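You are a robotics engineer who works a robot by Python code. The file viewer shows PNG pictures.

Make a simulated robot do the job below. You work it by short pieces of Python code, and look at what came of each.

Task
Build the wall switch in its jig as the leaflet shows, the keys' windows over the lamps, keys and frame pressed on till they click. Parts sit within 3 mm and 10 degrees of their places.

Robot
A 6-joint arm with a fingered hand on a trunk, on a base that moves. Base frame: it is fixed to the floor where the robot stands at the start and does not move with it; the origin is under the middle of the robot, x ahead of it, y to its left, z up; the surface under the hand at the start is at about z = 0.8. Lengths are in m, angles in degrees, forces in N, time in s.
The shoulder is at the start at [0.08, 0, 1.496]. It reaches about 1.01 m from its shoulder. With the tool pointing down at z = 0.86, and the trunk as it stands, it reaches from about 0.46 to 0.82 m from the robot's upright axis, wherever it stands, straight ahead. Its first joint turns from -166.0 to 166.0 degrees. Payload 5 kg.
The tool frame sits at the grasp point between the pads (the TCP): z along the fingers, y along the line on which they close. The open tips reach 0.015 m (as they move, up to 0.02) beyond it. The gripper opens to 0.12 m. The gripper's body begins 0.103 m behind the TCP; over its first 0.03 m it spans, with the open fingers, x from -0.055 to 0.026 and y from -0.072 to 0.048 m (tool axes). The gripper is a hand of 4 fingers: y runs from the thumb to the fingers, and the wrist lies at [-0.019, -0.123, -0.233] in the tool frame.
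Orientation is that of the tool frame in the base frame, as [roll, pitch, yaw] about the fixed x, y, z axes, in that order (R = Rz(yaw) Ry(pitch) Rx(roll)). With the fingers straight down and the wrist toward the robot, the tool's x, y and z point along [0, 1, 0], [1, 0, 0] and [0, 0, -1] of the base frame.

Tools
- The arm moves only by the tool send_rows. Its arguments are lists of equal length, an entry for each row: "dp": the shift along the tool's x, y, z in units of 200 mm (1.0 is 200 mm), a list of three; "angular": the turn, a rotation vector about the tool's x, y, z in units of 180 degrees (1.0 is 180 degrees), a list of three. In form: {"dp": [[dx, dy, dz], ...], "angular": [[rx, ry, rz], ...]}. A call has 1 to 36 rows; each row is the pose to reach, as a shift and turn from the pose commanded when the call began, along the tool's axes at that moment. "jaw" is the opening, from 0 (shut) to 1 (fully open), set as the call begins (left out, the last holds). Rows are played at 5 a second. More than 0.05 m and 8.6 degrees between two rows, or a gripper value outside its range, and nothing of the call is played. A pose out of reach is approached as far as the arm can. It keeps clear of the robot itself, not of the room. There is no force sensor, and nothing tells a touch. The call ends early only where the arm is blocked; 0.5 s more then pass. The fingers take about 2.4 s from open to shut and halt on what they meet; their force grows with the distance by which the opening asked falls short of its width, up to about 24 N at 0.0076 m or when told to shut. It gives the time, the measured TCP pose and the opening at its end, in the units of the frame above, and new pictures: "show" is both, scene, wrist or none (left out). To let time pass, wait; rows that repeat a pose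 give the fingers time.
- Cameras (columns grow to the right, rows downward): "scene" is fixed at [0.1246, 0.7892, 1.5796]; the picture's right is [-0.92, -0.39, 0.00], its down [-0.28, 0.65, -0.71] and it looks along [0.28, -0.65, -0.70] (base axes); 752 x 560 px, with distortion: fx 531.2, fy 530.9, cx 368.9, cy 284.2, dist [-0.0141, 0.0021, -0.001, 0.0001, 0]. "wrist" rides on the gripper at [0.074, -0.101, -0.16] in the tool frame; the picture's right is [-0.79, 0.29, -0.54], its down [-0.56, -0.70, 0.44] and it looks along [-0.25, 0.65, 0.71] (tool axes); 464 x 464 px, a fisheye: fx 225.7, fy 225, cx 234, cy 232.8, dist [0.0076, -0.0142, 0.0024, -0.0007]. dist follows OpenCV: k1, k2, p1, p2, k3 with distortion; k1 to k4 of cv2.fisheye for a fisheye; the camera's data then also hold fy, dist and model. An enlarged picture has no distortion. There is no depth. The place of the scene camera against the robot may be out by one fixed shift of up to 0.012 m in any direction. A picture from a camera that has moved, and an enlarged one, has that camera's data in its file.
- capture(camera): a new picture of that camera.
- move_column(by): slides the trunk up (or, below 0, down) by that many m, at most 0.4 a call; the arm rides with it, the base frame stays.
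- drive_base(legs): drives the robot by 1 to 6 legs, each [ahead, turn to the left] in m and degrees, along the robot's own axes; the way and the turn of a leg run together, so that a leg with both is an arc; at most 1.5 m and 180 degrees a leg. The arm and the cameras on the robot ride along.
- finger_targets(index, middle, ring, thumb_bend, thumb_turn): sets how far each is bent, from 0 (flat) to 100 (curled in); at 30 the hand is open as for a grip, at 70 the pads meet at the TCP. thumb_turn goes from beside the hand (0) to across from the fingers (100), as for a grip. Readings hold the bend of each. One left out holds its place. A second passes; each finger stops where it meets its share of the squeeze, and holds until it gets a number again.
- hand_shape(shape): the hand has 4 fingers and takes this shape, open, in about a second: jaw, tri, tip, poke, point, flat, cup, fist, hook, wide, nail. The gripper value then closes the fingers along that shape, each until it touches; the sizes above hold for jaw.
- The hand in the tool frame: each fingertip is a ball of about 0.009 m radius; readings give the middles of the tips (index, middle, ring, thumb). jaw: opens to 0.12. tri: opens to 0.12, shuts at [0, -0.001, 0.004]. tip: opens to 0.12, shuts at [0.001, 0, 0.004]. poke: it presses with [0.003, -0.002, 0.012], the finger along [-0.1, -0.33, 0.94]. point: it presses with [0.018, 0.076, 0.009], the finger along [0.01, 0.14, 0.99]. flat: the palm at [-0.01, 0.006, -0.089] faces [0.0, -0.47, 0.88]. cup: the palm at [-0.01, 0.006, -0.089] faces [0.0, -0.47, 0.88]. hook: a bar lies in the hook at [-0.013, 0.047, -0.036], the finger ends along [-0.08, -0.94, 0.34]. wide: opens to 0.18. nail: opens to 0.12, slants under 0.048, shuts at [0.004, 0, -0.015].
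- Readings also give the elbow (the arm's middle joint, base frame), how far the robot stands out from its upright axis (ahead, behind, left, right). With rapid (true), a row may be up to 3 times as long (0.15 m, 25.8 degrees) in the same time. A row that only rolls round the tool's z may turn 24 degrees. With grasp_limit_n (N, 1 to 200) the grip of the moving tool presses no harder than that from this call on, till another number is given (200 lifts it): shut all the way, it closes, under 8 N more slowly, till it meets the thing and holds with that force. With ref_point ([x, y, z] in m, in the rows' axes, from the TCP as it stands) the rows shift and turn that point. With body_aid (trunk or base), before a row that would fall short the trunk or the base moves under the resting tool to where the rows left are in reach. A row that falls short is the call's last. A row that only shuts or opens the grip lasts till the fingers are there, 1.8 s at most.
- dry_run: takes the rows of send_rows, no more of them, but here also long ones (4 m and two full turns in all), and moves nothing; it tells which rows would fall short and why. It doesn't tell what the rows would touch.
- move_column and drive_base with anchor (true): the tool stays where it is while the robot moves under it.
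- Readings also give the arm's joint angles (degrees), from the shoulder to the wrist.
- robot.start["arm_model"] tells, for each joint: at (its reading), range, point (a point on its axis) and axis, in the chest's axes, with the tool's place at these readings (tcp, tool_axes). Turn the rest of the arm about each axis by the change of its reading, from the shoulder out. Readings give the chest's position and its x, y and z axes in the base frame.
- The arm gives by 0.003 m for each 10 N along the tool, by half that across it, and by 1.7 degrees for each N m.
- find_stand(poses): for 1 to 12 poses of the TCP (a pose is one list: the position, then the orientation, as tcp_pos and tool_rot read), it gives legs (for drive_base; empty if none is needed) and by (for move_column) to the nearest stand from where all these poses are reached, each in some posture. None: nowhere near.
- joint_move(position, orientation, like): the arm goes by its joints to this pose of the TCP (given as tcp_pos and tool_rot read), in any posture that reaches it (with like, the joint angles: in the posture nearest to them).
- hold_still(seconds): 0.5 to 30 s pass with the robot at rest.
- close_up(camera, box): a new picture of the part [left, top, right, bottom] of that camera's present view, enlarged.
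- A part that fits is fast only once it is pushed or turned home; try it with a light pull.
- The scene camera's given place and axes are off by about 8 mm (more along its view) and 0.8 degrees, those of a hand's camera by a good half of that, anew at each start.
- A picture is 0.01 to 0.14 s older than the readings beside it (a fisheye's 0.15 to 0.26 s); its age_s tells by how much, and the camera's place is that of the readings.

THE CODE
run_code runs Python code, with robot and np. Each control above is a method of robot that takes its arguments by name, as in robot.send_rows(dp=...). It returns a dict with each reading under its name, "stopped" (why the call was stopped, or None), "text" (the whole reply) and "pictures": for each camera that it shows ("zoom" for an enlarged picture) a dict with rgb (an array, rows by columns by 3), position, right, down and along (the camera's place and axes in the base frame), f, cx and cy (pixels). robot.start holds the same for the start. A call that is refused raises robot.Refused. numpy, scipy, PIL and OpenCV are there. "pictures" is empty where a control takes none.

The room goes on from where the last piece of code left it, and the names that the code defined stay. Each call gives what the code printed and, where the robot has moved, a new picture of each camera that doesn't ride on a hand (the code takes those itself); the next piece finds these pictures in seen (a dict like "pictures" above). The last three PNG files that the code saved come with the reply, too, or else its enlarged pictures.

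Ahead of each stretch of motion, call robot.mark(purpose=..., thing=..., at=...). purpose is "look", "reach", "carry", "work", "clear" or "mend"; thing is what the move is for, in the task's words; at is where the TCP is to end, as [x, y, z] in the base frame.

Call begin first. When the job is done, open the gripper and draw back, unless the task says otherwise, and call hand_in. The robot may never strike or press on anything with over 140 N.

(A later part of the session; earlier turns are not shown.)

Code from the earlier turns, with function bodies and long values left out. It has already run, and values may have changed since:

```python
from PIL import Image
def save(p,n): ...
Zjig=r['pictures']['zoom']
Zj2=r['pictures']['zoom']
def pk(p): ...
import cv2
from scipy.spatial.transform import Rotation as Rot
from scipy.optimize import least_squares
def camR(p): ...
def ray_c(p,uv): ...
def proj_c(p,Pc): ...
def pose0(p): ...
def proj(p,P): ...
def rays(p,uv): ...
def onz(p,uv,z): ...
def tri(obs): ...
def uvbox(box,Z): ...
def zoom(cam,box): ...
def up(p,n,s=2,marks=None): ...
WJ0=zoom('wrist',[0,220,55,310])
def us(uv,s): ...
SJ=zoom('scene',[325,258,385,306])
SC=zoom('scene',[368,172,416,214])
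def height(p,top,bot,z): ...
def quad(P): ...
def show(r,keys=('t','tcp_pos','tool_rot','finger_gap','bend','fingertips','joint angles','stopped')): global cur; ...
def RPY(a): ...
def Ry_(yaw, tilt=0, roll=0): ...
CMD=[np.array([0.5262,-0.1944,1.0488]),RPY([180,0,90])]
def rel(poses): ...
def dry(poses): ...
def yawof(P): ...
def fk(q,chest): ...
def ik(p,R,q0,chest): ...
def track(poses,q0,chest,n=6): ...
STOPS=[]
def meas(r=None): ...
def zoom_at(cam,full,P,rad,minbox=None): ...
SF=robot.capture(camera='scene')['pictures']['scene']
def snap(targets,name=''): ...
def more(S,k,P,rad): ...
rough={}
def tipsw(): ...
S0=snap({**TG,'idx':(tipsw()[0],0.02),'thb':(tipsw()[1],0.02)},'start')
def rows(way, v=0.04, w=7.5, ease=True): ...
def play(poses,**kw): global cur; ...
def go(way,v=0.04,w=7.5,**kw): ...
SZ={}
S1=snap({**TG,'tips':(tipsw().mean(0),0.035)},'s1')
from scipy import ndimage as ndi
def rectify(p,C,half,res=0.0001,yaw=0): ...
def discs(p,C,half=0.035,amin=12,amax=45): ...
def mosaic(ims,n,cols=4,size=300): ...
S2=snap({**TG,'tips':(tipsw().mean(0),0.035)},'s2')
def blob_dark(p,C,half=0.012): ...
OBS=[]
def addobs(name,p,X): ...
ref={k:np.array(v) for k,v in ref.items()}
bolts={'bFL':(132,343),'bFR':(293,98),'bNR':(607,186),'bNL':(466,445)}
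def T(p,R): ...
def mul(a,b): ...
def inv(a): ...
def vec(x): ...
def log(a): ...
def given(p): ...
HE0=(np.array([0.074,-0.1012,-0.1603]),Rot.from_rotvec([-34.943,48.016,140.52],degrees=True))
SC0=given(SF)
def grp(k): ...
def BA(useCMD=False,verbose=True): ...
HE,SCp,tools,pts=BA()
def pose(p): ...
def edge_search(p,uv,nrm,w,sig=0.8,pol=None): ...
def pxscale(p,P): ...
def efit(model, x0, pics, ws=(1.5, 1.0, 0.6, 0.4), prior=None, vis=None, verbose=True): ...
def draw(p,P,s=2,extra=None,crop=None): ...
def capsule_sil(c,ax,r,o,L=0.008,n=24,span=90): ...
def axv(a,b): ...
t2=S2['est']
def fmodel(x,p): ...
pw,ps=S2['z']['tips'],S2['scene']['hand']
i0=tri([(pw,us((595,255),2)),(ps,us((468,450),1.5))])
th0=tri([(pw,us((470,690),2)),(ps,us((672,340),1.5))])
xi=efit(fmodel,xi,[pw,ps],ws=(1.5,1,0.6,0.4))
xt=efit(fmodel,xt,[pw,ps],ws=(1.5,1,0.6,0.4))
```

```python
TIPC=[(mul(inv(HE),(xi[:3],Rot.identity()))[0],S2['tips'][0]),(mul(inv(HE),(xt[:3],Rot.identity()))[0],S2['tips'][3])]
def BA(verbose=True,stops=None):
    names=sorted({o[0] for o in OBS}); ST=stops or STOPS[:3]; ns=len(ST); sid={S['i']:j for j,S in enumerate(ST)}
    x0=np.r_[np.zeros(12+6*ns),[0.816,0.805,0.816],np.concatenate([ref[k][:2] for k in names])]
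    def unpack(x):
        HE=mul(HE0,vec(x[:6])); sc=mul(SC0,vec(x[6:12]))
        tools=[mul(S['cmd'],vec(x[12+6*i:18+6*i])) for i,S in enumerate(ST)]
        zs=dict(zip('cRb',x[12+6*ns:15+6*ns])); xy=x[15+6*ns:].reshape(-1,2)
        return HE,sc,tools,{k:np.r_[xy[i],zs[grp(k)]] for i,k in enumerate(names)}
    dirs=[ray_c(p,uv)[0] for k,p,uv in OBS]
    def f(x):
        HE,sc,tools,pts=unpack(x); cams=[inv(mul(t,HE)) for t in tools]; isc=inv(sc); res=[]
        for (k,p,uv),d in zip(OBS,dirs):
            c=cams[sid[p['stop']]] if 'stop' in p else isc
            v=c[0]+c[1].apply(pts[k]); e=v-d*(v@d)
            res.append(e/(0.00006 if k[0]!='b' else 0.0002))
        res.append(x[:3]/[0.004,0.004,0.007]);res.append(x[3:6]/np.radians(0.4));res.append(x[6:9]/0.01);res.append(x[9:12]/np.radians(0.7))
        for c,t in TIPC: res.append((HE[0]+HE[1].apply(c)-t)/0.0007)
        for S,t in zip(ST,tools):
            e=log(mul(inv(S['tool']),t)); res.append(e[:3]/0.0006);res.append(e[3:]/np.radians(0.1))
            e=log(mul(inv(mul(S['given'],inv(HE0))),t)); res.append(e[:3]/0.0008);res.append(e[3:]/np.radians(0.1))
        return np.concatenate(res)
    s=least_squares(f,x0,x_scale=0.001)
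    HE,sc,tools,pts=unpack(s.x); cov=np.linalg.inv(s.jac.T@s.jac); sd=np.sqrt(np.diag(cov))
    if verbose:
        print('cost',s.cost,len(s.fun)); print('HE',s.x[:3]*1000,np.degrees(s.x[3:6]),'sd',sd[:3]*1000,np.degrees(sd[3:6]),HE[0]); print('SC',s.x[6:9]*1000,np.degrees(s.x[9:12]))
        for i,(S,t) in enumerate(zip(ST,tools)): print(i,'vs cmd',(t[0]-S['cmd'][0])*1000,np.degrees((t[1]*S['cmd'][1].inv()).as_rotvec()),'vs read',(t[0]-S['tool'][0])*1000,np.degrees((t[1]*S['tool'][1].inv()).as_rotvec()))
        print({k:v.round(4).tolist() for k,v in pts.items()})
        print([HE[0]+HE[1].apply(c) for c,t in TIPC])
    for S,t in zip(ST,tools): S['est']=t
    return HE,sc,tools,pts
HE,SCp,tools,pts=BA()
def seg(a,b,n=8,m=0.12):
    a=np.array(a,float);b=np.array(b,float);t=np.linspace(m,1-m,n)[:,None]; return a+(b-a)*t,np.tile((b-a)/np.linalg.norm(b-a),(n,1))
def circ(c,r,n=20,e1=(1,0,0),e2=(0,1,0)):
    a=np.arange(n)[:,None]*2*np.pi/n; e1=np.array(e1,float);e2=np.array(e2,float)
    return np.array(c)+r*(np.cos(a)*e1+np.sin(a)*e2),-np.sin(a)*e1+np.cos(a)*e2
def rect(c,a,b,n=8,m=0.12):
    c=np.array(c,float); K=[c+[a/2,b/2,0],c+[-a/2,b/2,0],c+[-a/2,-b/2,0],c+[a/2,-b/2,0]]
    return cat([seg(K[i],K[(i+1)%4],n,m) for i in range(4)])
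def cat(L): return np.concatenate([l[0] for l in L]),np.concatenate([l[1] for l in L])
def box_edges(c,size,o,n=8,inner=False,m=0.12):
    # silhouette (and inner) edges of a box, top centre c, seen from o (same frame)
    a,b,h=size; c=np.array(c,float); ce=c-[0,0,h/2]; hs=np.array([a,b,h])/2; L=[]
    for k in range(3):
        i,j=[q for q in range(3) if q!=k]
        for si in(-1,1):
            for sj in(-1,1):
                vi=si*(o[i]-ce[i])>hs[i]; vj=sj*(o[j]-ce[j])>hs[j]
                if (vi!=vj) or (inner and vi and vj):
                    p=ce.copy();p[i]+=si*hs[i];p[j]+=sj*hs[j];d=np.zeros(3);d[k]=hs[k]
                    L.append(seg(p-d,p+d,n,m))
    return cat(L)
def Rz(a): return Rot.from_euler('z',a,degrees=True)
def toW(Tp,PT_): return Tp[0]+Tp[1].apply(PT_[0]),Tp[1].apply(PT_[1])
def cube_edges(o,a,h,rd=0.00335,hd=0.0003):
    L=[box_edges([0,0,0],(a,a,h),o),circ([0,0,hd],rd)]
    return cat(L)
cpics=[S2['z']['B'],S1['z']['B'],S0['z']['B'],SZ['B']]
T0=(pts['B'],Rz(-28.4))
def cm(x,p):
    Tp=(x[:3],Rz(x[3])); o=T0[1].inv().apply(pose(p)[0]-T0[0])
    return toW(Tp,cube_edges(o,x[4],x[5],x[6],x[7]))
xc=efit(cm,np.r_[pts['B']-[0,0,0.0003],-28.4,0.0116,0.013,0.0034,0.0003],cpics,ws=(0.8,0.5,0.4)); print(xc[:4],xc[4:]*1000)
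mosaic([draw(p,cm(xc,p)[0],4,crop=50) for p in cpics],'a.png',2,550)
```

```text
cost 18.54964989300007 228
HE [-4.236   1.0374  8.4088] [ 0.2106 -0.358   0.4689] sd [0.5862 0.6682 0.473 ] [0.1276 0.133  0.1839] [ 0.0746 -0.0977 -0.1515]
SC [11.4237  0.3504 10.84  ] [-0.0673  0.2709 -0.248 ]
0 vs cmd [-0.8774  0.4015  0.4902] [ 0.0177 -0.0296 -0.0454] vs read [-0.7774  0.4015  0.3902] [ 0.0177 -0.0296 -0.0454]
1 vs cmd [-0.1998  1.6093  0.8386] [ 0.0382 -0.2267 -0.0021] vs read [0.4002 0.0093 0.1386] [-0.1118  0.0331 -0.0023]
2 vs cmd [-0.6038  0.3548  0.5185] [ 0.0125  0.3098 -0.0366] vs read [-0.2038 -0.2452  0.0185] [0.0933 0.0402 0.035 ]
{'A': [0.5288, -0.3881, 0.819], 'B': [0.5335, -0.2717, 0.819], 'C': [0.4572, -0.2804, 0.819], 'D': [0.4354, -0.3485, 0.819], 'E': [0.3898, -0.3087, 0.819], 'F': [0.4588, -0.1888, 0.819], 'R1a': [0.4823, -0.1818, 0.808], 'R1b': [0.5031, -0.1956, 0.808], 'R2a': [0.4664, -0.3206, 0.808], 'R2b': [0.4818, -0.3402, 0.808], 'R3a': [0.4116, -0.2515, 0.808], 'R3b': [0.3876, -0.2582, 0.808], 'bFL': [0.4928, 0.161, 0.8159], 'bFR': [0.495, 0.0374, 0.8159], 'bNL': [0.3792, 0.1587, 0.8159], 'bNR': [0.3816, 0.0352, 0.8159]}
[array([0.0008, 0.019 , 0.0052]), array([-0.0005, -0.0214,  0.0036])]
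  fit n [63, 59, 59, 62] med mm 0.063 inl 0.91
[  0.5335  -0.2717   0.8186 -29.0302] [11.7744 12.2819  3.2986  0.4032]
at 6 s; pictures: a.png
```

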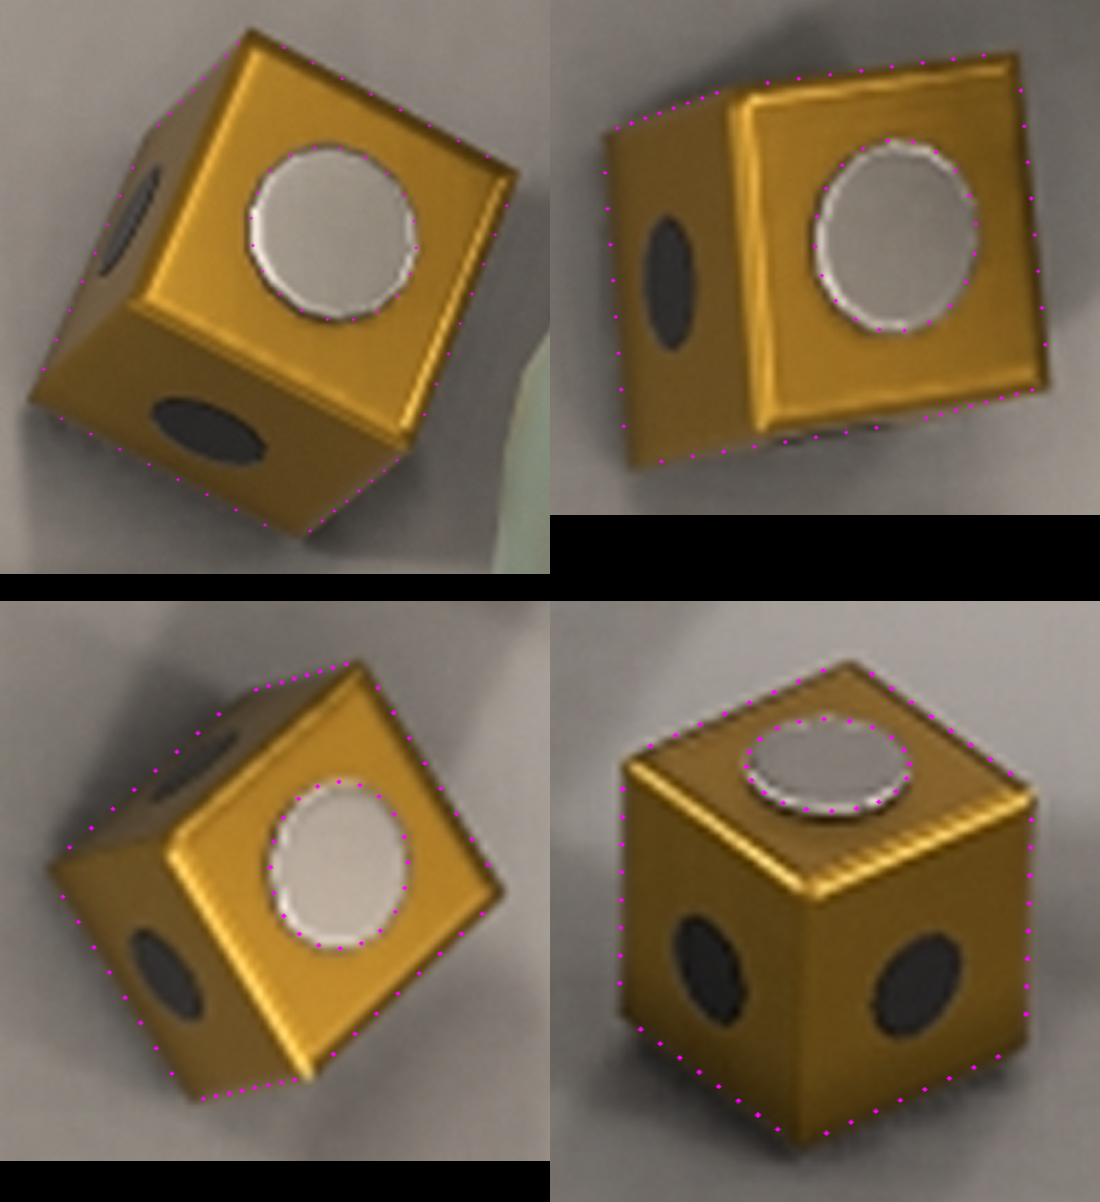

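```python
t2=S2['est']
for nm,a,b in [('thumb IP disc',(467,718),(770,190)),('index DIP disc',(632,18),(435,393))]:
    X,e=tri([(pw,us(a,2)),(ps,us(b,1.5))]); print(nm,t2[1].inv().apply(X-t2[0])*1000,e)
# base model, mm->m ; params: pitch, pocket x, pocket size, round x, round r, post a, post b, post shoulder h, corner x, corner y, corner a, corner b, corner h
G=dict(pitch=24.0,px=12.0,ps=12.8,rx=27.0,rr=6.4,pa=7.0,pb=5.2,ph=22.0,cx=37.2,cy=36.6,ca=4.7,cb=6.8,ch=22.0)
def post_boxes(g):
    B=[((0,l*g['pitch'],g['ph']),(g['pa'],g['pb'],g['ph'])) for l in(1,0,-1)]
    B+=[((sx*g['cx'],sy*g['cy'],g['ch']),(g['ca'],g['cb'],g['ch'])) for sx in(1,-1) for sy in(1,-1)]
    return [(np.array(c)/1000,np.array(s)/1000) for c,s in B]
def post_edges(c,s,o):
    L=[];hs=s/2
    for si in(-1,1):
        for sj in(-1,1):
            vi=si*(o[0]-c[0])>hs[0];vj=sj*(o[1]-c[1])>hs[1]
            if vi!=vj: L.append(seg([c[0]+si*hs[0],c[1]+sj*hs[1],0],[c[0]+si*hs[0],c[1]+sj*hs[1],c[2]],8))
    return L
def base_edges(g,o,g0=None,posts=True):
    L=[]
    for l in(1,0,-1):
        for sx in(1,-1): L.append(rect([sx*g['px']/1000,l*g['pitch']/1000,0],g['ps']/1000,g['ps']/1000,6))
        L.append(circ([g['rx']/1000,l*g['pitch']/1000,0],g['rr']/1000,18))
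    if posts:
        for (c,s),(c0,s0) in zip(post_boxes(g),post_boxes(g0 or g)):
            hs=s0/2
            for si in(-1,1):
                for sj in(-1,1):
                    if (si*(o[0]-c0[0])>hs[0])!=(sj*(o[1]-c0[1])>hs[1]):
                        q=[c[0]+si*s[0]/2,c[1]+sj*s[1]/2]; L.append(seg(q+[0],q+[c[2]],8))
    return cat(L)
def hit_box(P,o,c,s,grow=0.0004):
    lo=c-[s[0]/2+grow,s[1]/2+grow,s[2]];hi=c+[s[0]/2+grow,s[1]/2+grow,grow]
    d=o-P; d=d/np.linalg.norm(d,axis=1,keepdims=True)
    t0=(lo-P)/d;t1=(hi-P)/d; tn=np.minimum(t0,t1).max(1);tf=np.maximum(t0,t1).min(1)
    return (tf>np.maximum(tn,0))&(tf>0.003)
def base_vis(Pl,o,extra=()):
    ok=np.ones(len(Pl),bool)
    for c,s in post_boxes(G): ok&=~hit_box(Pl,o,c+[0,0,.002],s+[0,0,.002])
    for c,s in extra: ok&=~hit_box(Pl,o,np.array(c),np.array(s),0.0006)
    return ok
n1=onz(SJ,us([(668,828),(806,869),(748,969),(608,927)],2),0.8152).mean(0); n3=onz(SJ,us([(884,464),(1019,502),(965,598),(828,558)],2),0.8152).mean(0)
yj=np.degrees(np.arctan2(*(n1-n3)[[1,0]]))-90; J=((n1+n3)/2+Rz(yj).apply([0.012,0,0]),Rz(yj)); print(J[0],yj)
keys=['pitch','px','ps','rx','rr','pa','pb','cx','cy','ca','cb']
def bm(x,p):
    g={**G,**dict(zip(keys,x[4:]))}; o=J[1].inv().apply(pose(p)[0]-J[0])
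    return toW((x[:3],Rz(x[3])),base_edges(g,o,G))
def bvis(x,p,P): return base_vis(J[1].inv().apply(P-J[0]),J[1].inv().apply(pose(p)[0]-J[0]))
bp=[SJ,Zj2,S0['z']['base'],S1['z']['base'],S2['z']['base']]
xb=efit(bm,np.r_[J[0],yj,[G[k] for k in keys]],bp,ws=(1.0,0.7,0.5,0.4),vis=bvis); print(xb[:4],dict(zip(keys,xb[4:].round(2))))
mosaic([draw(p,bm(xb,p)[0][bvis(xb,p,bm(xb,p)[0])],2,crop=30) for p in [bp[0],bp[2],bp[3],bp[4]]],'a.png',2,750)
```

```text
thumb IP disc [ 10.9678 -33.4413 -19.5158] [0.0002, 0.0002]
index DIP disc [10.5906 29.2624 -9.9466] [0.0005, 0.0005]
[0.4379 0.0963 0.8152] 1.1152651881544102
  fit n [238, 246, 59, 116, 105] med mm 0.055 inl 0.8
[0.438  0.0964 0.8153 1.1086] {'pitch': np.float64(23.96), 'px': np.float64(11.98), 'ps': np.float64(12.9), 'rx': np.float64(26.99), 'rr': np.float64(6.42), 'pa': np.float64(8.92), 'pb': np.float64(0.28), 'cx': np.float64(37.42), 'cy': np.float64(36.43), 'ca': np.float64(5.79), 'cb': np.float64(4.85)}
at 6 s; pictures: a.png
```

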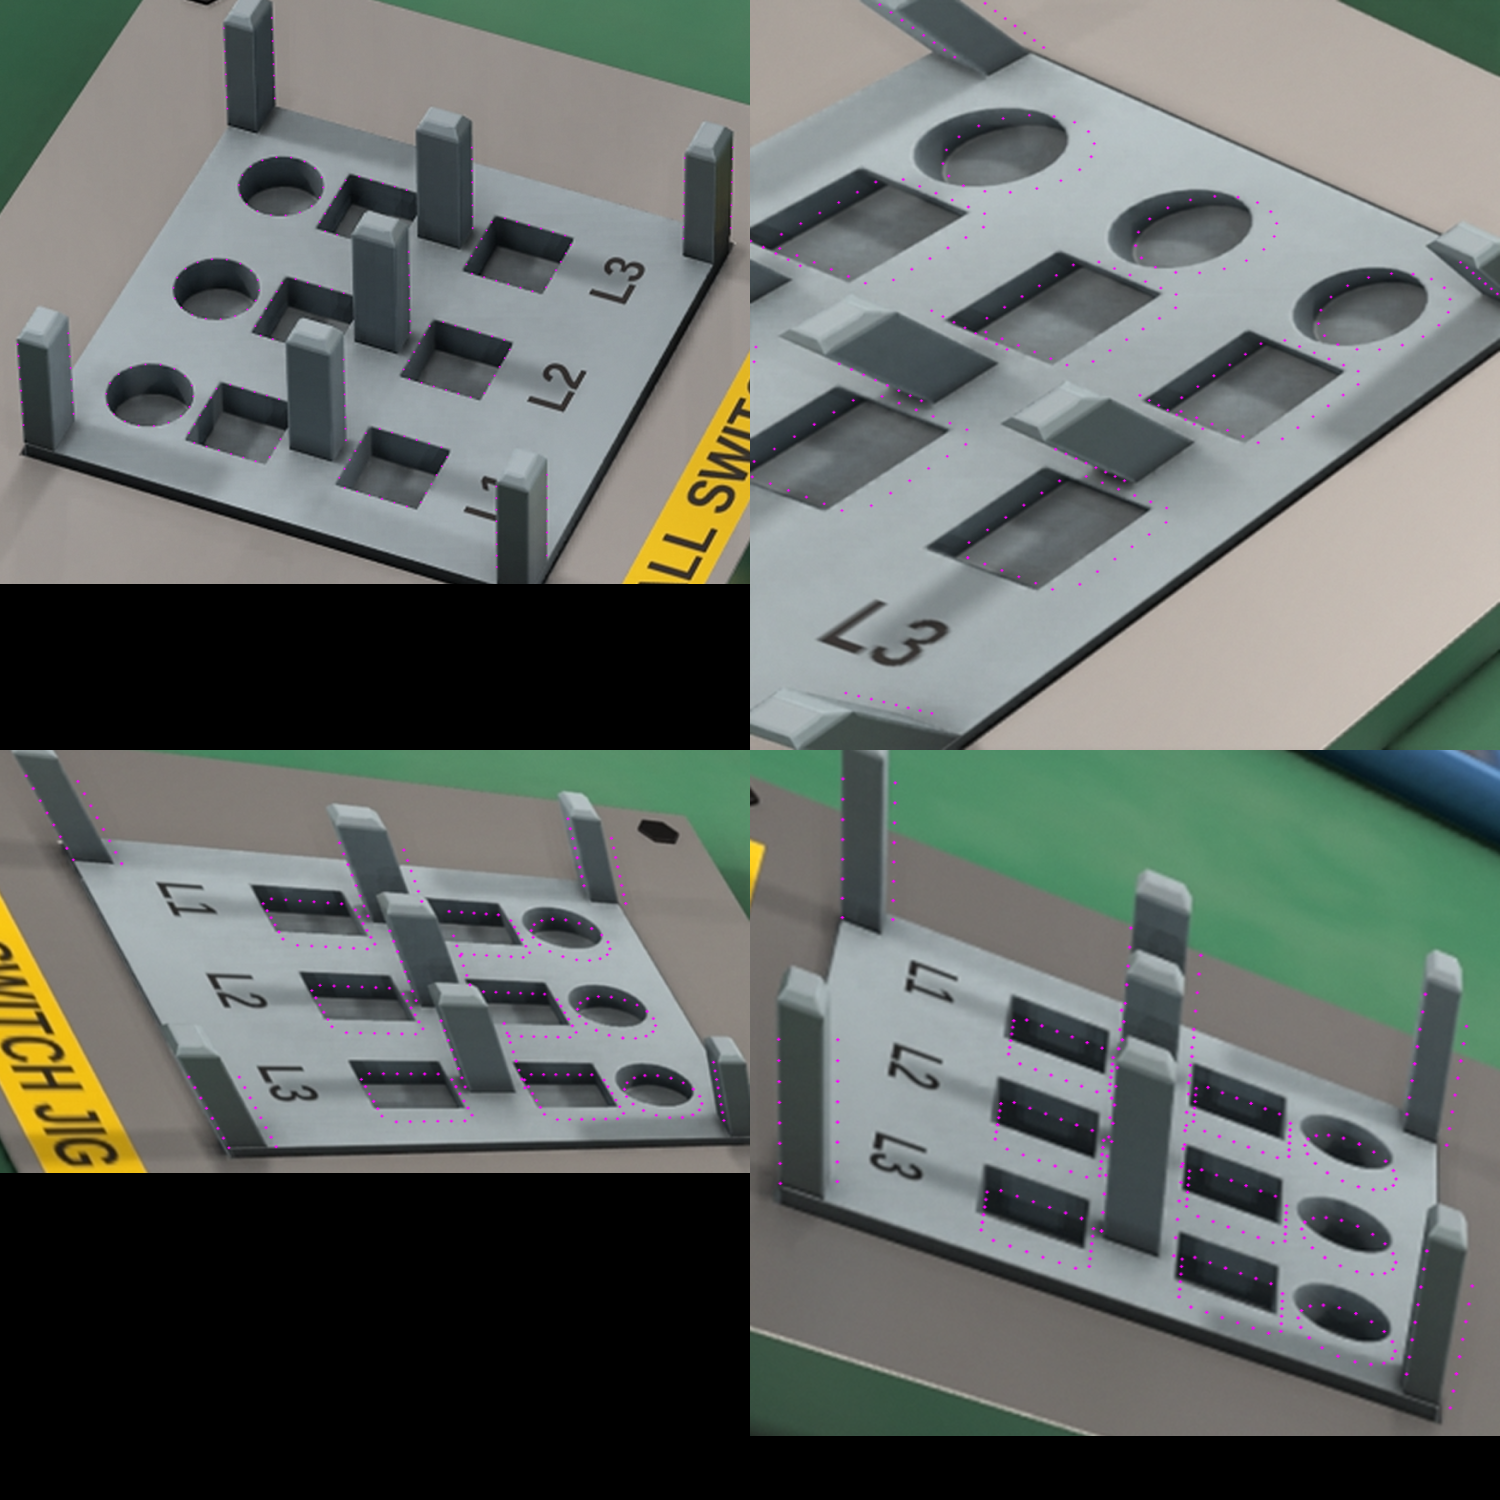

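```python
zb=0.8173
n1=onz(SJ,us([(668,828),(806,869),(748,969),(608,927)],2),zb).mean(0); n3=onz(SJ,us([(884,464),(1019,502),(965,598),(828,558)],2),zb).mean(0)
J=((n1+n3)/2+Rz(yj).apply([0.012,0,0]),Rz(yj))
xb=efit(bm,np.r_[J[0],yj,[G[k] for k in keys]],bp,ws=(1.0,0.7,0.5,0.4),vis=bvis); print(xb[:4],dict(zip(keys,xb[4:].round(2).tolist())))
mosaic([draw(p,bm(xb,p)[0][bvis(xb,p,bm(xb,p)[0])],2,crop=30) for p in [bp[0],bp[2],bp[3],bp[4]]],'a.png',2,600)
# tray floor from the rocker's wing
print(height(SC,us((512,1006),2),us((512,1016),2),0.8055),height(SC,us((442,901),2),us((441,966),2),0.8055))
```

```text
fit n [266, 278, 183, 224, 221] med mm 0.043 inl 0.96
[0.4372 0.098  0.8171 1.1019] {'pitch': 23.9, 'px': 11.97, 'ps': 12.81, 'rx': 26.9, 'rr': 6.38, 'pa': 6.76, 'pb': 5.1, 'cx': 37.31, 'cy': 36.31, 'ca': 4.7, 'cb': 7.22}
0.0011043643570312067 0.00716569626433361
at 6 s; pictures: a.png
```

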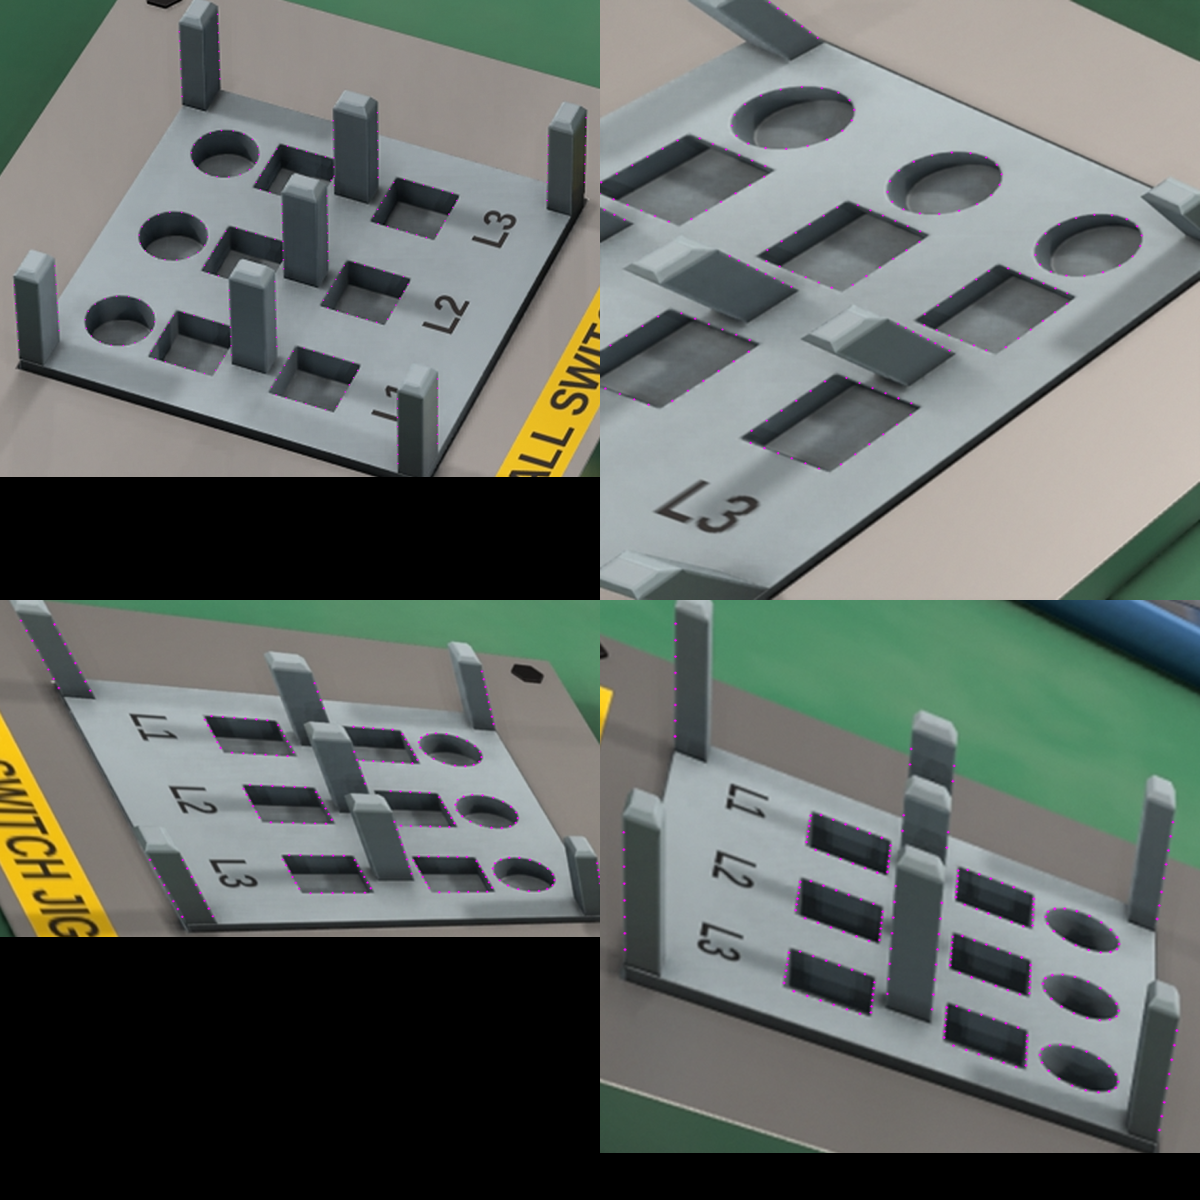

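```python
G.update(pitch=24.0,px=12.0,ps=12.86,rx=27.0,rr=6.41,pa=6.8,pb=5.1,cx=37.45,cy=36.45,ca=4.7,cb=7.2)
J=(xb[:3].copy(),Rz(xb[3])); JY=xb[3]
print('rim',onz(pw,us([(440,450),(478,450),(405,200)],2),0.812))
PIN=np.array([0.0002,-0.0005,0.0044])
def corr(S):  # world correction: est = corr*cmd
    return S['est'][0]-S['cmd'][0], S['est'][1]*S['cmd'][1].inv()
def cmd_for(Tt,S):
    dp,dR=corr(S); return (Tt[0]-dp,dR.inv()*Tt[1])
def pinch_pose(P,R): return (np.array(P)-R.apply(PIN),R)
Tg=pinch_pose([0.5335,-0.2717,0.8189],Ry_(151.0,8,-2.5)); c=cmd_for(Tg,S2); print(c[0])
robot.mark(purpose='reach',thing='first terminal',at=c[0].round(4).tolist())
r=go([(c[0]+[0,0,0.018],c[1]),c],v=[0.015,0.007])
def settle():
    last=None
    for i in range(8):
        p=robot.capture(camera='wrist')['pictures']['wrist']
        k=np.r_[p['position'],p['along']]
        if last is not None and np.array_equal(k,last): break
        last=k
    return i
def snap2(targets,name=''):
    settle(); S=snap(targets,name); S['given']=given(S['full'])
    prev=STOPS[-2]; dp,dR=corr(prev); S['est']=(S['cmd'][0]+dp,dR*S['cmd'][1]); return S
for k in 'ABCDEF': rough[k]=pts[k].copy()
for k in ('R1','R2','R3'): rough[k]=(pts[k+'a']+pts[k+'b'])/2
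S3=snap2({k:(rough[k],0.022) for k in ['B','C','F','R1','R2','R3','D','E']},'atB')
S3['scene']={'hand':zoom_at('scene',SF,pts['B'],0.04)}
up(S3['z']['B'],'a.png',2); up(S3['scene']['hand'],'b.png',1.3)
```

```text
rim [[ 0.5558 -0.2568  0.812 ]
 [ 0.5599 -0.2567  0.812 ]
 [ 0.556  -0.2302  0.812 ]]
[ 0.535  -0.2722  0.8227]
t 7.8 tcp [ 0.534  -0.2713  0.8223] rot [177.3, -7.8, 151.0] err mm [-1.   0.9 -0.4] deg [ 0.09  0.04 -0.06] gap 0.0214 tips [[0.0025, 0.0193, 0.0061], [-0.0003, -0.0218, 0.004]] stopped None
Traceback (most recent call last):
  File "code15", line 23, in snap
    Z=zoom_at('wrist',full,P,rad)
  File "code15", line 8, in zoom_at
    c=proj(full,P)[0]; o,R=pose(full); dist=np.linalg.norm(P-o)
      ~~~~^^^^^^^^
  File "code7", line 40, in proj
    o,R=pose(p); return proj_c(p,(np.atleast_2d(P)-o)@R)
        ~~~~^^^
  File "code21", line 5, in pose
    elif 'stop' in p: c=mul(STOPS[p['stop']]['est'],HE)
                            ~~~~~~~~~~~~~~~~^^^^^^^
KeyError: 'est'
at 8 s; pictures: scene
```

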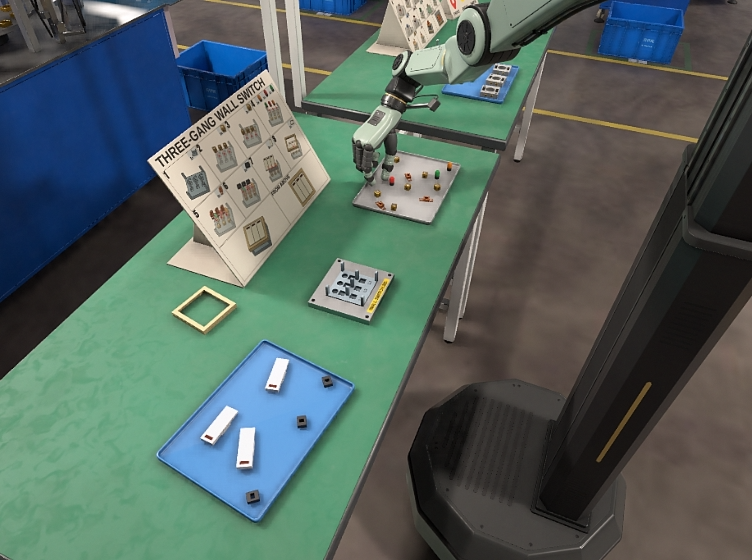

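```python
STOPS.pop()
def snap(targets,name=''):
    settle()
    full=robot.capture(camera='wrist')['pictures']['wrist']
    S=dict(name=name,full=full,tool=meas(),cmd=(CMD[0].copy(),CMD[1]),tips=np.array(cur['fingertips']),q=cur['joint angles'],z={},i=len(STOPS),given=given(full),scene={})
    g=mul(S['given'],inv(HE0))
    Rm=Rot.concatenate([g[1],S['tool'][1]]).mean()
    S['est']=((g[0]+S['tool'][0]+S['cmd'][0]+[-0.0005,0.0005,0.0005])/3,Rm); S['est0']=S['est']
    full['stop']=S['i']; STOPS.append(S)
    for k,(P,rad) in targets.items():
        Z=zoom_at('wrist',full,P,rad)
        if Z is not None: Z['stop']=S['i']; S['z'][k]=Z
    return S
S3=snap({k:(rough[k],0.022) for k in ['B','C','F','R1','R2','R3','D','E']},'atB')
S3['scene']={'hand':zoom_at('scene',SF,pts['B'],0.04)}
# fit all cubes
CUBE=dict(a=0.0118,h=0.0123,rd=0.0033,hd=0.0004)
PART={}
def fit_cube(k,pics,T0,ws=(0.8,0.5,0.4),fixz=None):
    y0=T0[1].as_rotvec(degrees=True)[2]
    def m(x,p):
        o=T0[1].inv().apply(pose(p)[0]-T0[0]); return toW((x[:3],Rz(x[3])),cube_edges(o,**CUBE))
    x=efit(m,np.r_[T0[0],y0],pics,ws=ws,prior=(lambda x:np.array([(x[2]-fixz)/2e-5])) if fixz else None,verbose=False)
    return (x[:3],Rz(x[3])),np.median(np.abs(efit.s.fun))*0.1,np.mean(np.abs(efit.s.fun)<2)
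for k in 'ABCDEF':
    pics=[S2['z'][k],SZ[k]]+([S1['z'][k],S0['z'][k]] if k!='A' else [])
    best=max([fit_cube(k,pics,(pts[k]-[0,0,.0004],Rz(y)),ws=(1.0,0.6,0.4)) for y in range(-40,41,20)],key=lambda b:b[2])
    PART[k]=best[0]; print(k,best[0][0],best[0][1].as_rotvec(degrees=True)[2].round(1),best[1:])
def locate(S,items,ws=(1.5,0.8,0.5,0.4),sp=0.002,sr=0.3,verbose=True):
    # items: list of (picture, Tpart, edgefn(o_local), visfn or None); solves the tool pose of this stop
    t0=S['est']; pics=[it[0] for it in items]; cache={}
    for it in items:
        o=it[1][1].inv().apply(pose(it[0])[0]-it[1][0]); L=it[2](o); ok=it[3](L[0],o) if it[3] else np.ones(len(L[0]),bool)
        cache.setdefault(id(it[0]),[]).append(toW(it[1],(L[0][ok],L[1][ok])))
    pics=list({id(p):p for p in pics}.values()); cache={k:cat(v) for k,v in cache.items()}
    def m(x,p):
        D=mul(t0,inv(mul(t0,vec(x)))); return toW(D,cache[id(p)])
    def pr(x):
        e=log(mul(inv(S['est0']),mul(t0,vec(x)))); return np.r_[e[:3]/sp,e[3:]/np.radians(sr)]
    x=efit(m,np.zeros(6),pics,ws=ws,prior=pr,verbose=verbose); S['est']=mul(t0,vec(x))
    if verbose: print('  est',S['est'][0],'vs cmd',((S['est'][0]-S['cmd'][0])*1000).round(2),np.degrees((S['est'][1]*S['cmd'][1].inv()).as_rotvec()).round(2),'vs est0',((S['est'][0]-S['est0'][0])*1000).round(2))
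    return cache
cube_fn=lambda o:cube_edges(o,**CUBE)
locate(S3,[(S3['z'][k],PART[k],cube_fn,None) for k in 'BCFDE'])
def inT(S,P): return S['est'][1].inv().apply(np.array(P)-S['est'][0])
print('cube top in tool',inT(S3,PART['B'][0])*1000)
Image.fromarray(draw(S3['z']['B'],toW(PART['B'],cube_fn(PART['B'][1].inv().apply(pose(S3['z']['B'])[0]-PART['B'][0])))[0])).save('a.png'); up(S3['scene']['hand'],'b.png',1.3)
```

```text
A [ 0.5288 -0.3882  0.8185] -27.1 (np.float64(0.07021278688741005), np.float64(0.8990825688073395))
B [ 0.5335 -0.2717  0.8186] -28.8 (np.float64(0.06800403439421064), np.float64(0.9135802469135802))
C [ 0.4572 -0.2804  0.8186] -9.1 (np.float64(0.05842630460480659), np.float64(0.9451476793248945))
D [ 0.4354 -0.3486  0.8185] 7.4 (np.float64(0.0824827346885472), np.float64(0.8372093023255814))
E [ 0.3898 -0.3087  0.8186] -33.0 (np.float64(0.06922218019254374), np.float64(0.9380165289256198))
F [ 0.4588 -0.1888  0.8186] 6.4 (np.float64(0.06036710029473025), np.float64(0.9039301310043668))
  fit n [2, 61, 28, 63, 53] med mm 0.079 inl 0.77
  est [ 0.5329 -0.27    0.8243] vs cmd [-2.02  2.2   1.6 ] [-1.18  0.28  0.01] vs est0 [-1.01  1.16  1.27]
cube top in tool [-2.0654 -1.3367  5.4967]
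at 8 s; pictures: a.png, b.png
```

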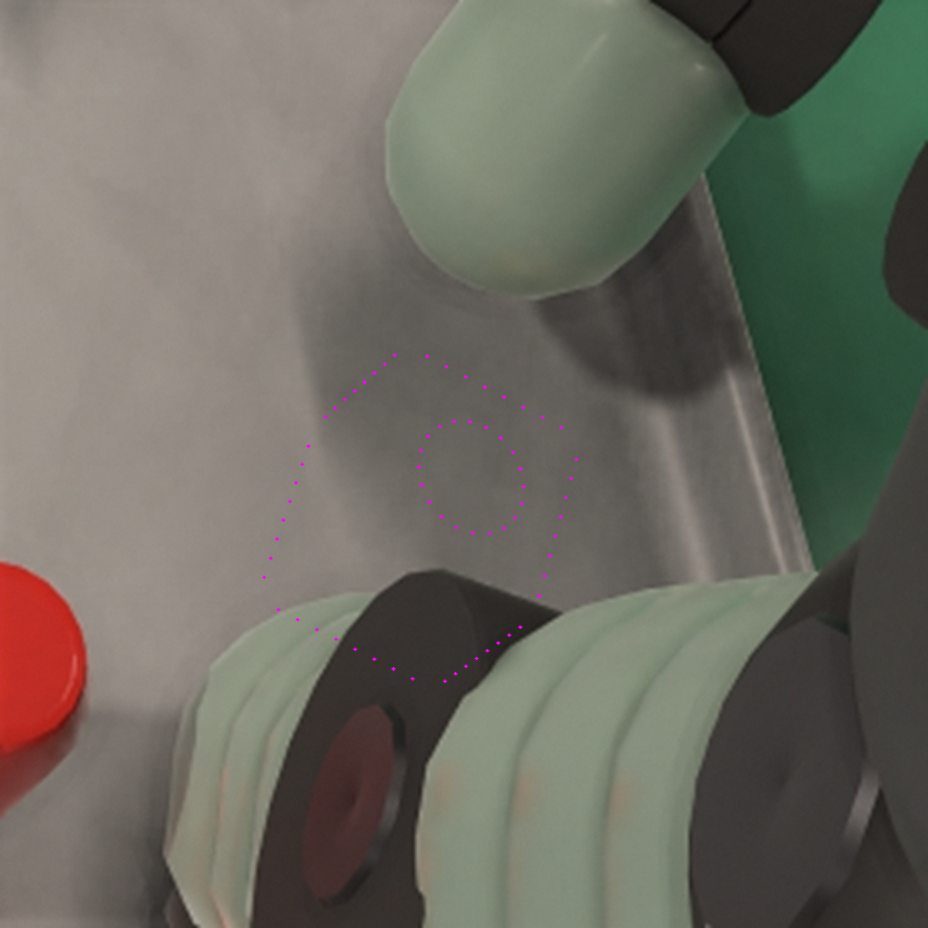

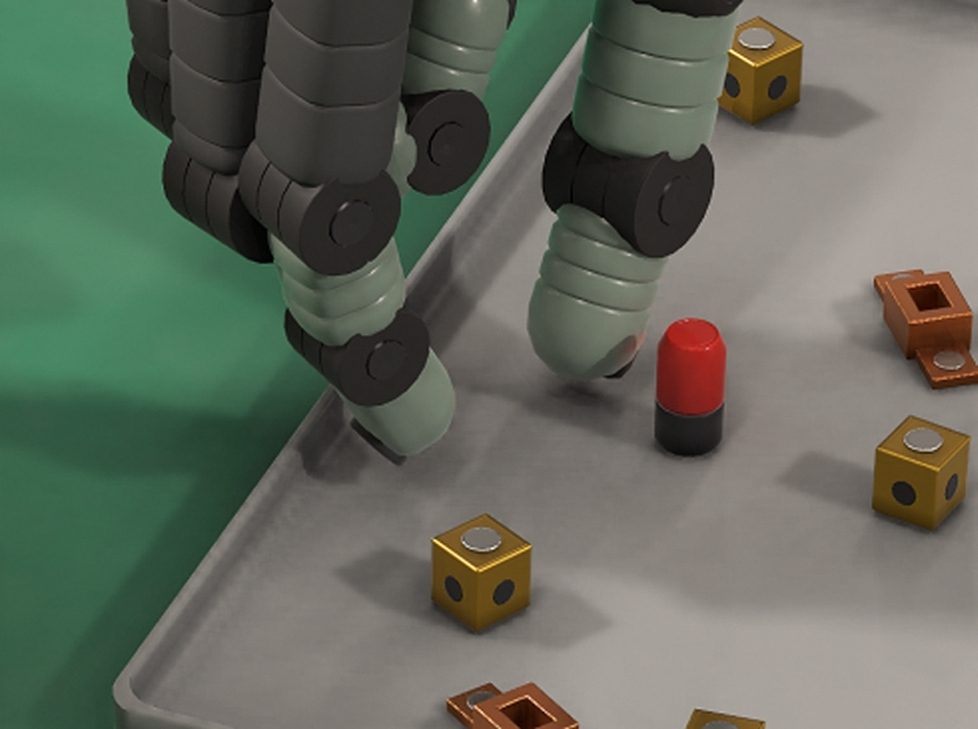

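```python
S3['est']=S3['est0']
Pn=onz(S3['scene']['hand'],us((481,540),1.3),0.819)[0]; print(Pn,Pn-pts['B'])
more(S3,'B2',Pn,0.022); SZ['B']=zoom_at('scene',SF,Pn,0.04)
locate(S3,[(S3['z'][k],PART[k],cube_fn,None) for k in 'CFDE'])
best=max([fit_cube('B',[S3['z']['B2'],SZ['B']],(Pn-[0,0,.0004],Rz(y)),ws=(1.5,1.0,0.6,0.4)) for y in range(-40,41,20)],key=lambda b:b[2]); print(best[0][0],best[0][1].as_rotvec(degrees=True),best[1:])
def cdraw(p,Tp,s=3,crop=60,fn=None):
    return draw(p,toW(Tp,(fn or cube_fn)(Tp[1].inv().apply(pose(p)[0]-Tp[0])))[0],s,crop=crop)
mosaic([cdraw(S3['z'][k],PART[k]) for k in 'CFDE']+[cdraw(S3['z']['B2'],best[0]),cdraw(SZ['B'],best[0])],'a.png',3,380)
up(zoom('scene',[345,130,470,235]),'b.png',1.3); up(S3['full'],'c.png',1.5)
```

```text
[ 0.5149 -0.2231  0.819 ] [-0.0185  0.0485 -0.    ]
  fit n [60, 27, 63, 57] med mm 0.077 inl 0.81
  est [ 0.5329 -0.27    0.8243] vs cmd [-2.02  2.19  1.58] [-1.16  0.29  0.01] vs est0 [-1.    1.15  1.25]
[ 0.5152 -0.2242  0.8181] [  0.       0.     -20.0375] (np.float64(0.10677617686030239), np.float64(0.7307692307692307))
at 8 s; pictures: a.png, b.png, c.png
```

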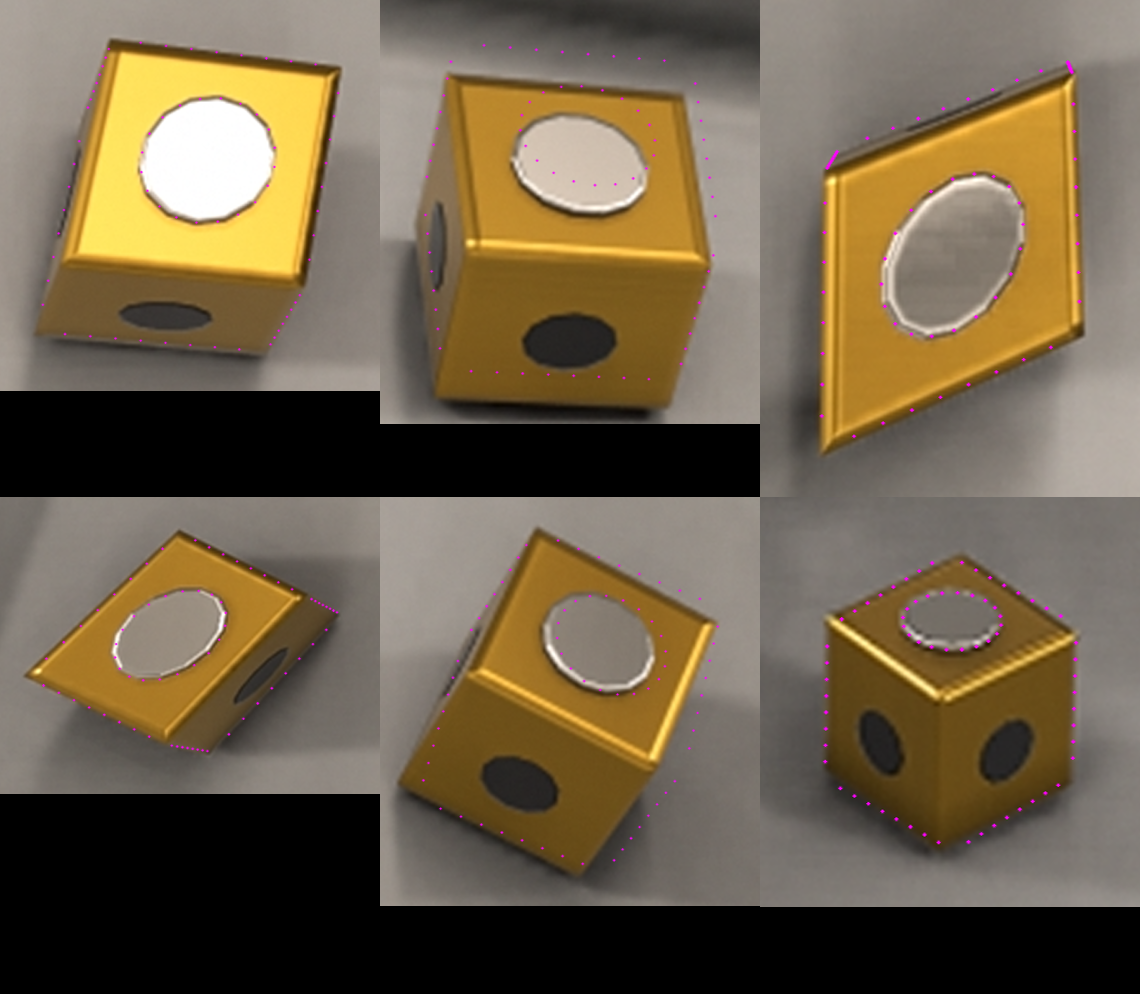

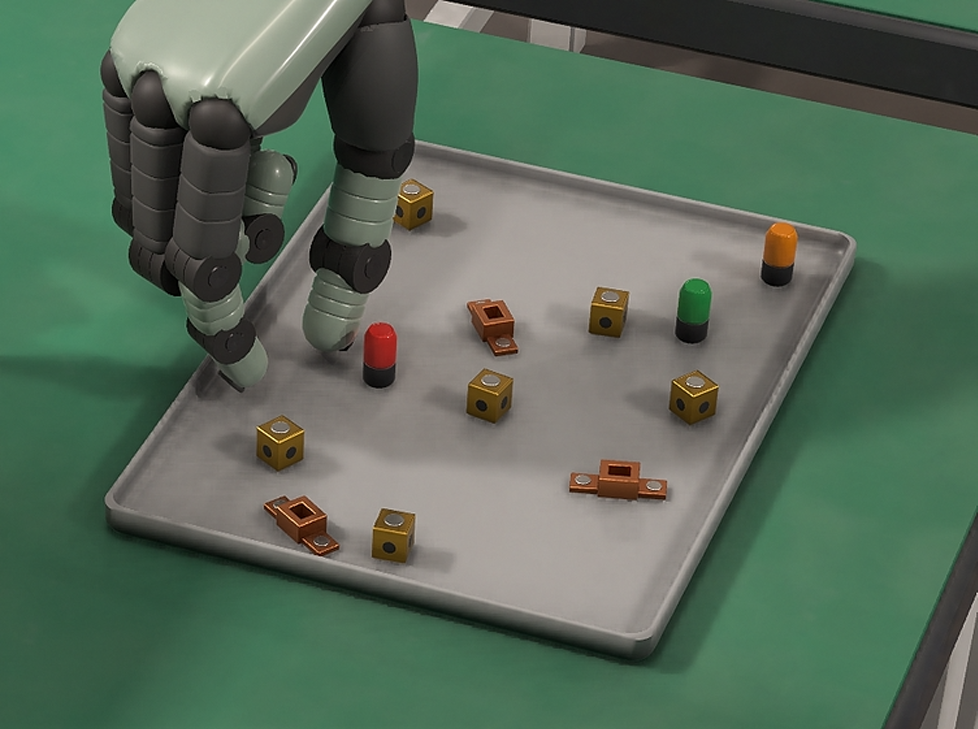

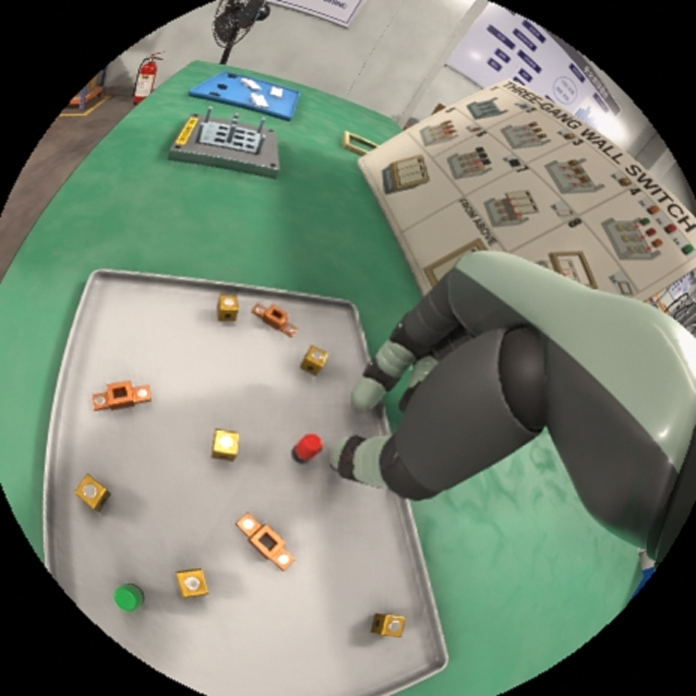

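```python
S3['est']=S3['est0']
def add_discs(S,names,maxd=0.005):
    for k in names:
        kk=k if k in S['z'] else k[:2]
        p=S['z'].get(kk)
        if p is None: continue
        C=pts[k] if k in pts else ref[k]
        d=[x for x in discs(p,C,0.016,18) if np.linalg.norm(x[0]-C)<maxd]
        if d: addobs(k,p,d[0][0])
        else: print('no disc',k)
ref['B2']=Pn.copy()
add_discs(S3,['B2','C','D','E','F','R1a','R1b','R2a','R2b','R3a','R3b'])
d=discs(SZ['B'],Pn,0.016,18); addobs('B2',SZ['B'],d[0][0])
HE,SCp,tools,pts=BA(stops=STOPS[:4])
best=max([fit_cube('B',[S3['z']['B2'],SZ['B']],(pts['B2']-[0,0,.0004],Rz(y)),ws=(1.0,0.6,0.4)) for y in range(-40,41,20)],key=lambda b:b[2]); print(best[0][0],best[0][1].as_rotvec(degrees=True),best[1:])
PART['B']=best[0]
for k in 'ACDEF': PART[k]=(pts[k]-[0,0,.0004],PART[k][1])
mosaic([cdraw(S3['z'][k],PART[k]) for k in 'CFDE']+[cdraw(S3['z']['B2'],best[0]),cdraw(SZ['B'],best[0])],'a.png',3,300)
```

```text
cost 28.964174817339238 276
HE [-4.3513  1.0341  8.272 ] [ 0.2304 -0.393   0.4781] sd [0.5761 0.6484 0.4614] [0.1206 0.1306 0.1779] [ 0.0748 -0.0978 -0.1516]
SC [11.0555  2.7609  5.9544] [-0.0643  0.2672 -0.269 ]
0 vs cmd [-0.8032  0.6715  0.5815] [ 0.0037 -0.0284 -0.0422] vs read [-0.7032  0.6715  0.4815] [ 0.0037 -0.0284 -0.0422]
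1 vs cmd [-0.0957  1.5244  0.4258] [ 0.0201 -0.2435  0.0012] vs read [ 0.5043 -0.0756 -0.2742] [-0.1299  0.0163  0.0009]
2 vs cmd [-0.2359 -0.1186 -0.3032] [ 0.0016  0.2745 -0.0347] vs read [ 0.1641 -0.7186 -0.8032] [0.0824 0.0049 0.0369]
3 vs cmd [-1.7319  1.4718  1.1974] [ 0.1417  0.1265 -0.03  ] vs read [-0.768   0.5919  1.6257] [0.0528 0.0876 0.0339]
{'A': [0.5293, -0.3888, 0.8172], 'B': [0.534, -0.2718, 0.8172], 'B2': [0.5154, -0.2234, 0.8172], 'C': [0.4574, -0.2805, 0.8172], 'D': [0.4354, -0.349, 0.8172], 'E': [0.3896, -0.309, 0.8172], 'F': [0.4589, -0.1886, 0.8172], 'R1a': [0.4826, -0.1815, 0.8061], 'R1b': [0.5034, -0.1954, 0.8061], 'R2a': [0.4666, -0.321, 0.8061], 'R2b': [0.4821, -0.3407, 0.8061], 'R3a': [0.4115, -0.2516, 0.8061], 'R3b': [0.3874, -0.2583, 0.8061], 'bFL': [0.493, 0.163, 0.8141], 'bFR': [0.4953, 0.0388, 0.8141], 'bNL': [0.3788, 0.1606, 0.8141], 'bNR': [0.3812, 0.0366, 0.8141]}
[array([0.001 , 0.0189, 0.0052]), array([-0.0002, -0.0215,  0.0037])]
[ 0.5154 -0.2234  0.8169] [  0.       0.     -28.0916] (np.float64(0.048476297859128936), np.float64(0.9166666666666666))
at 8 s; pictures: a.png
```

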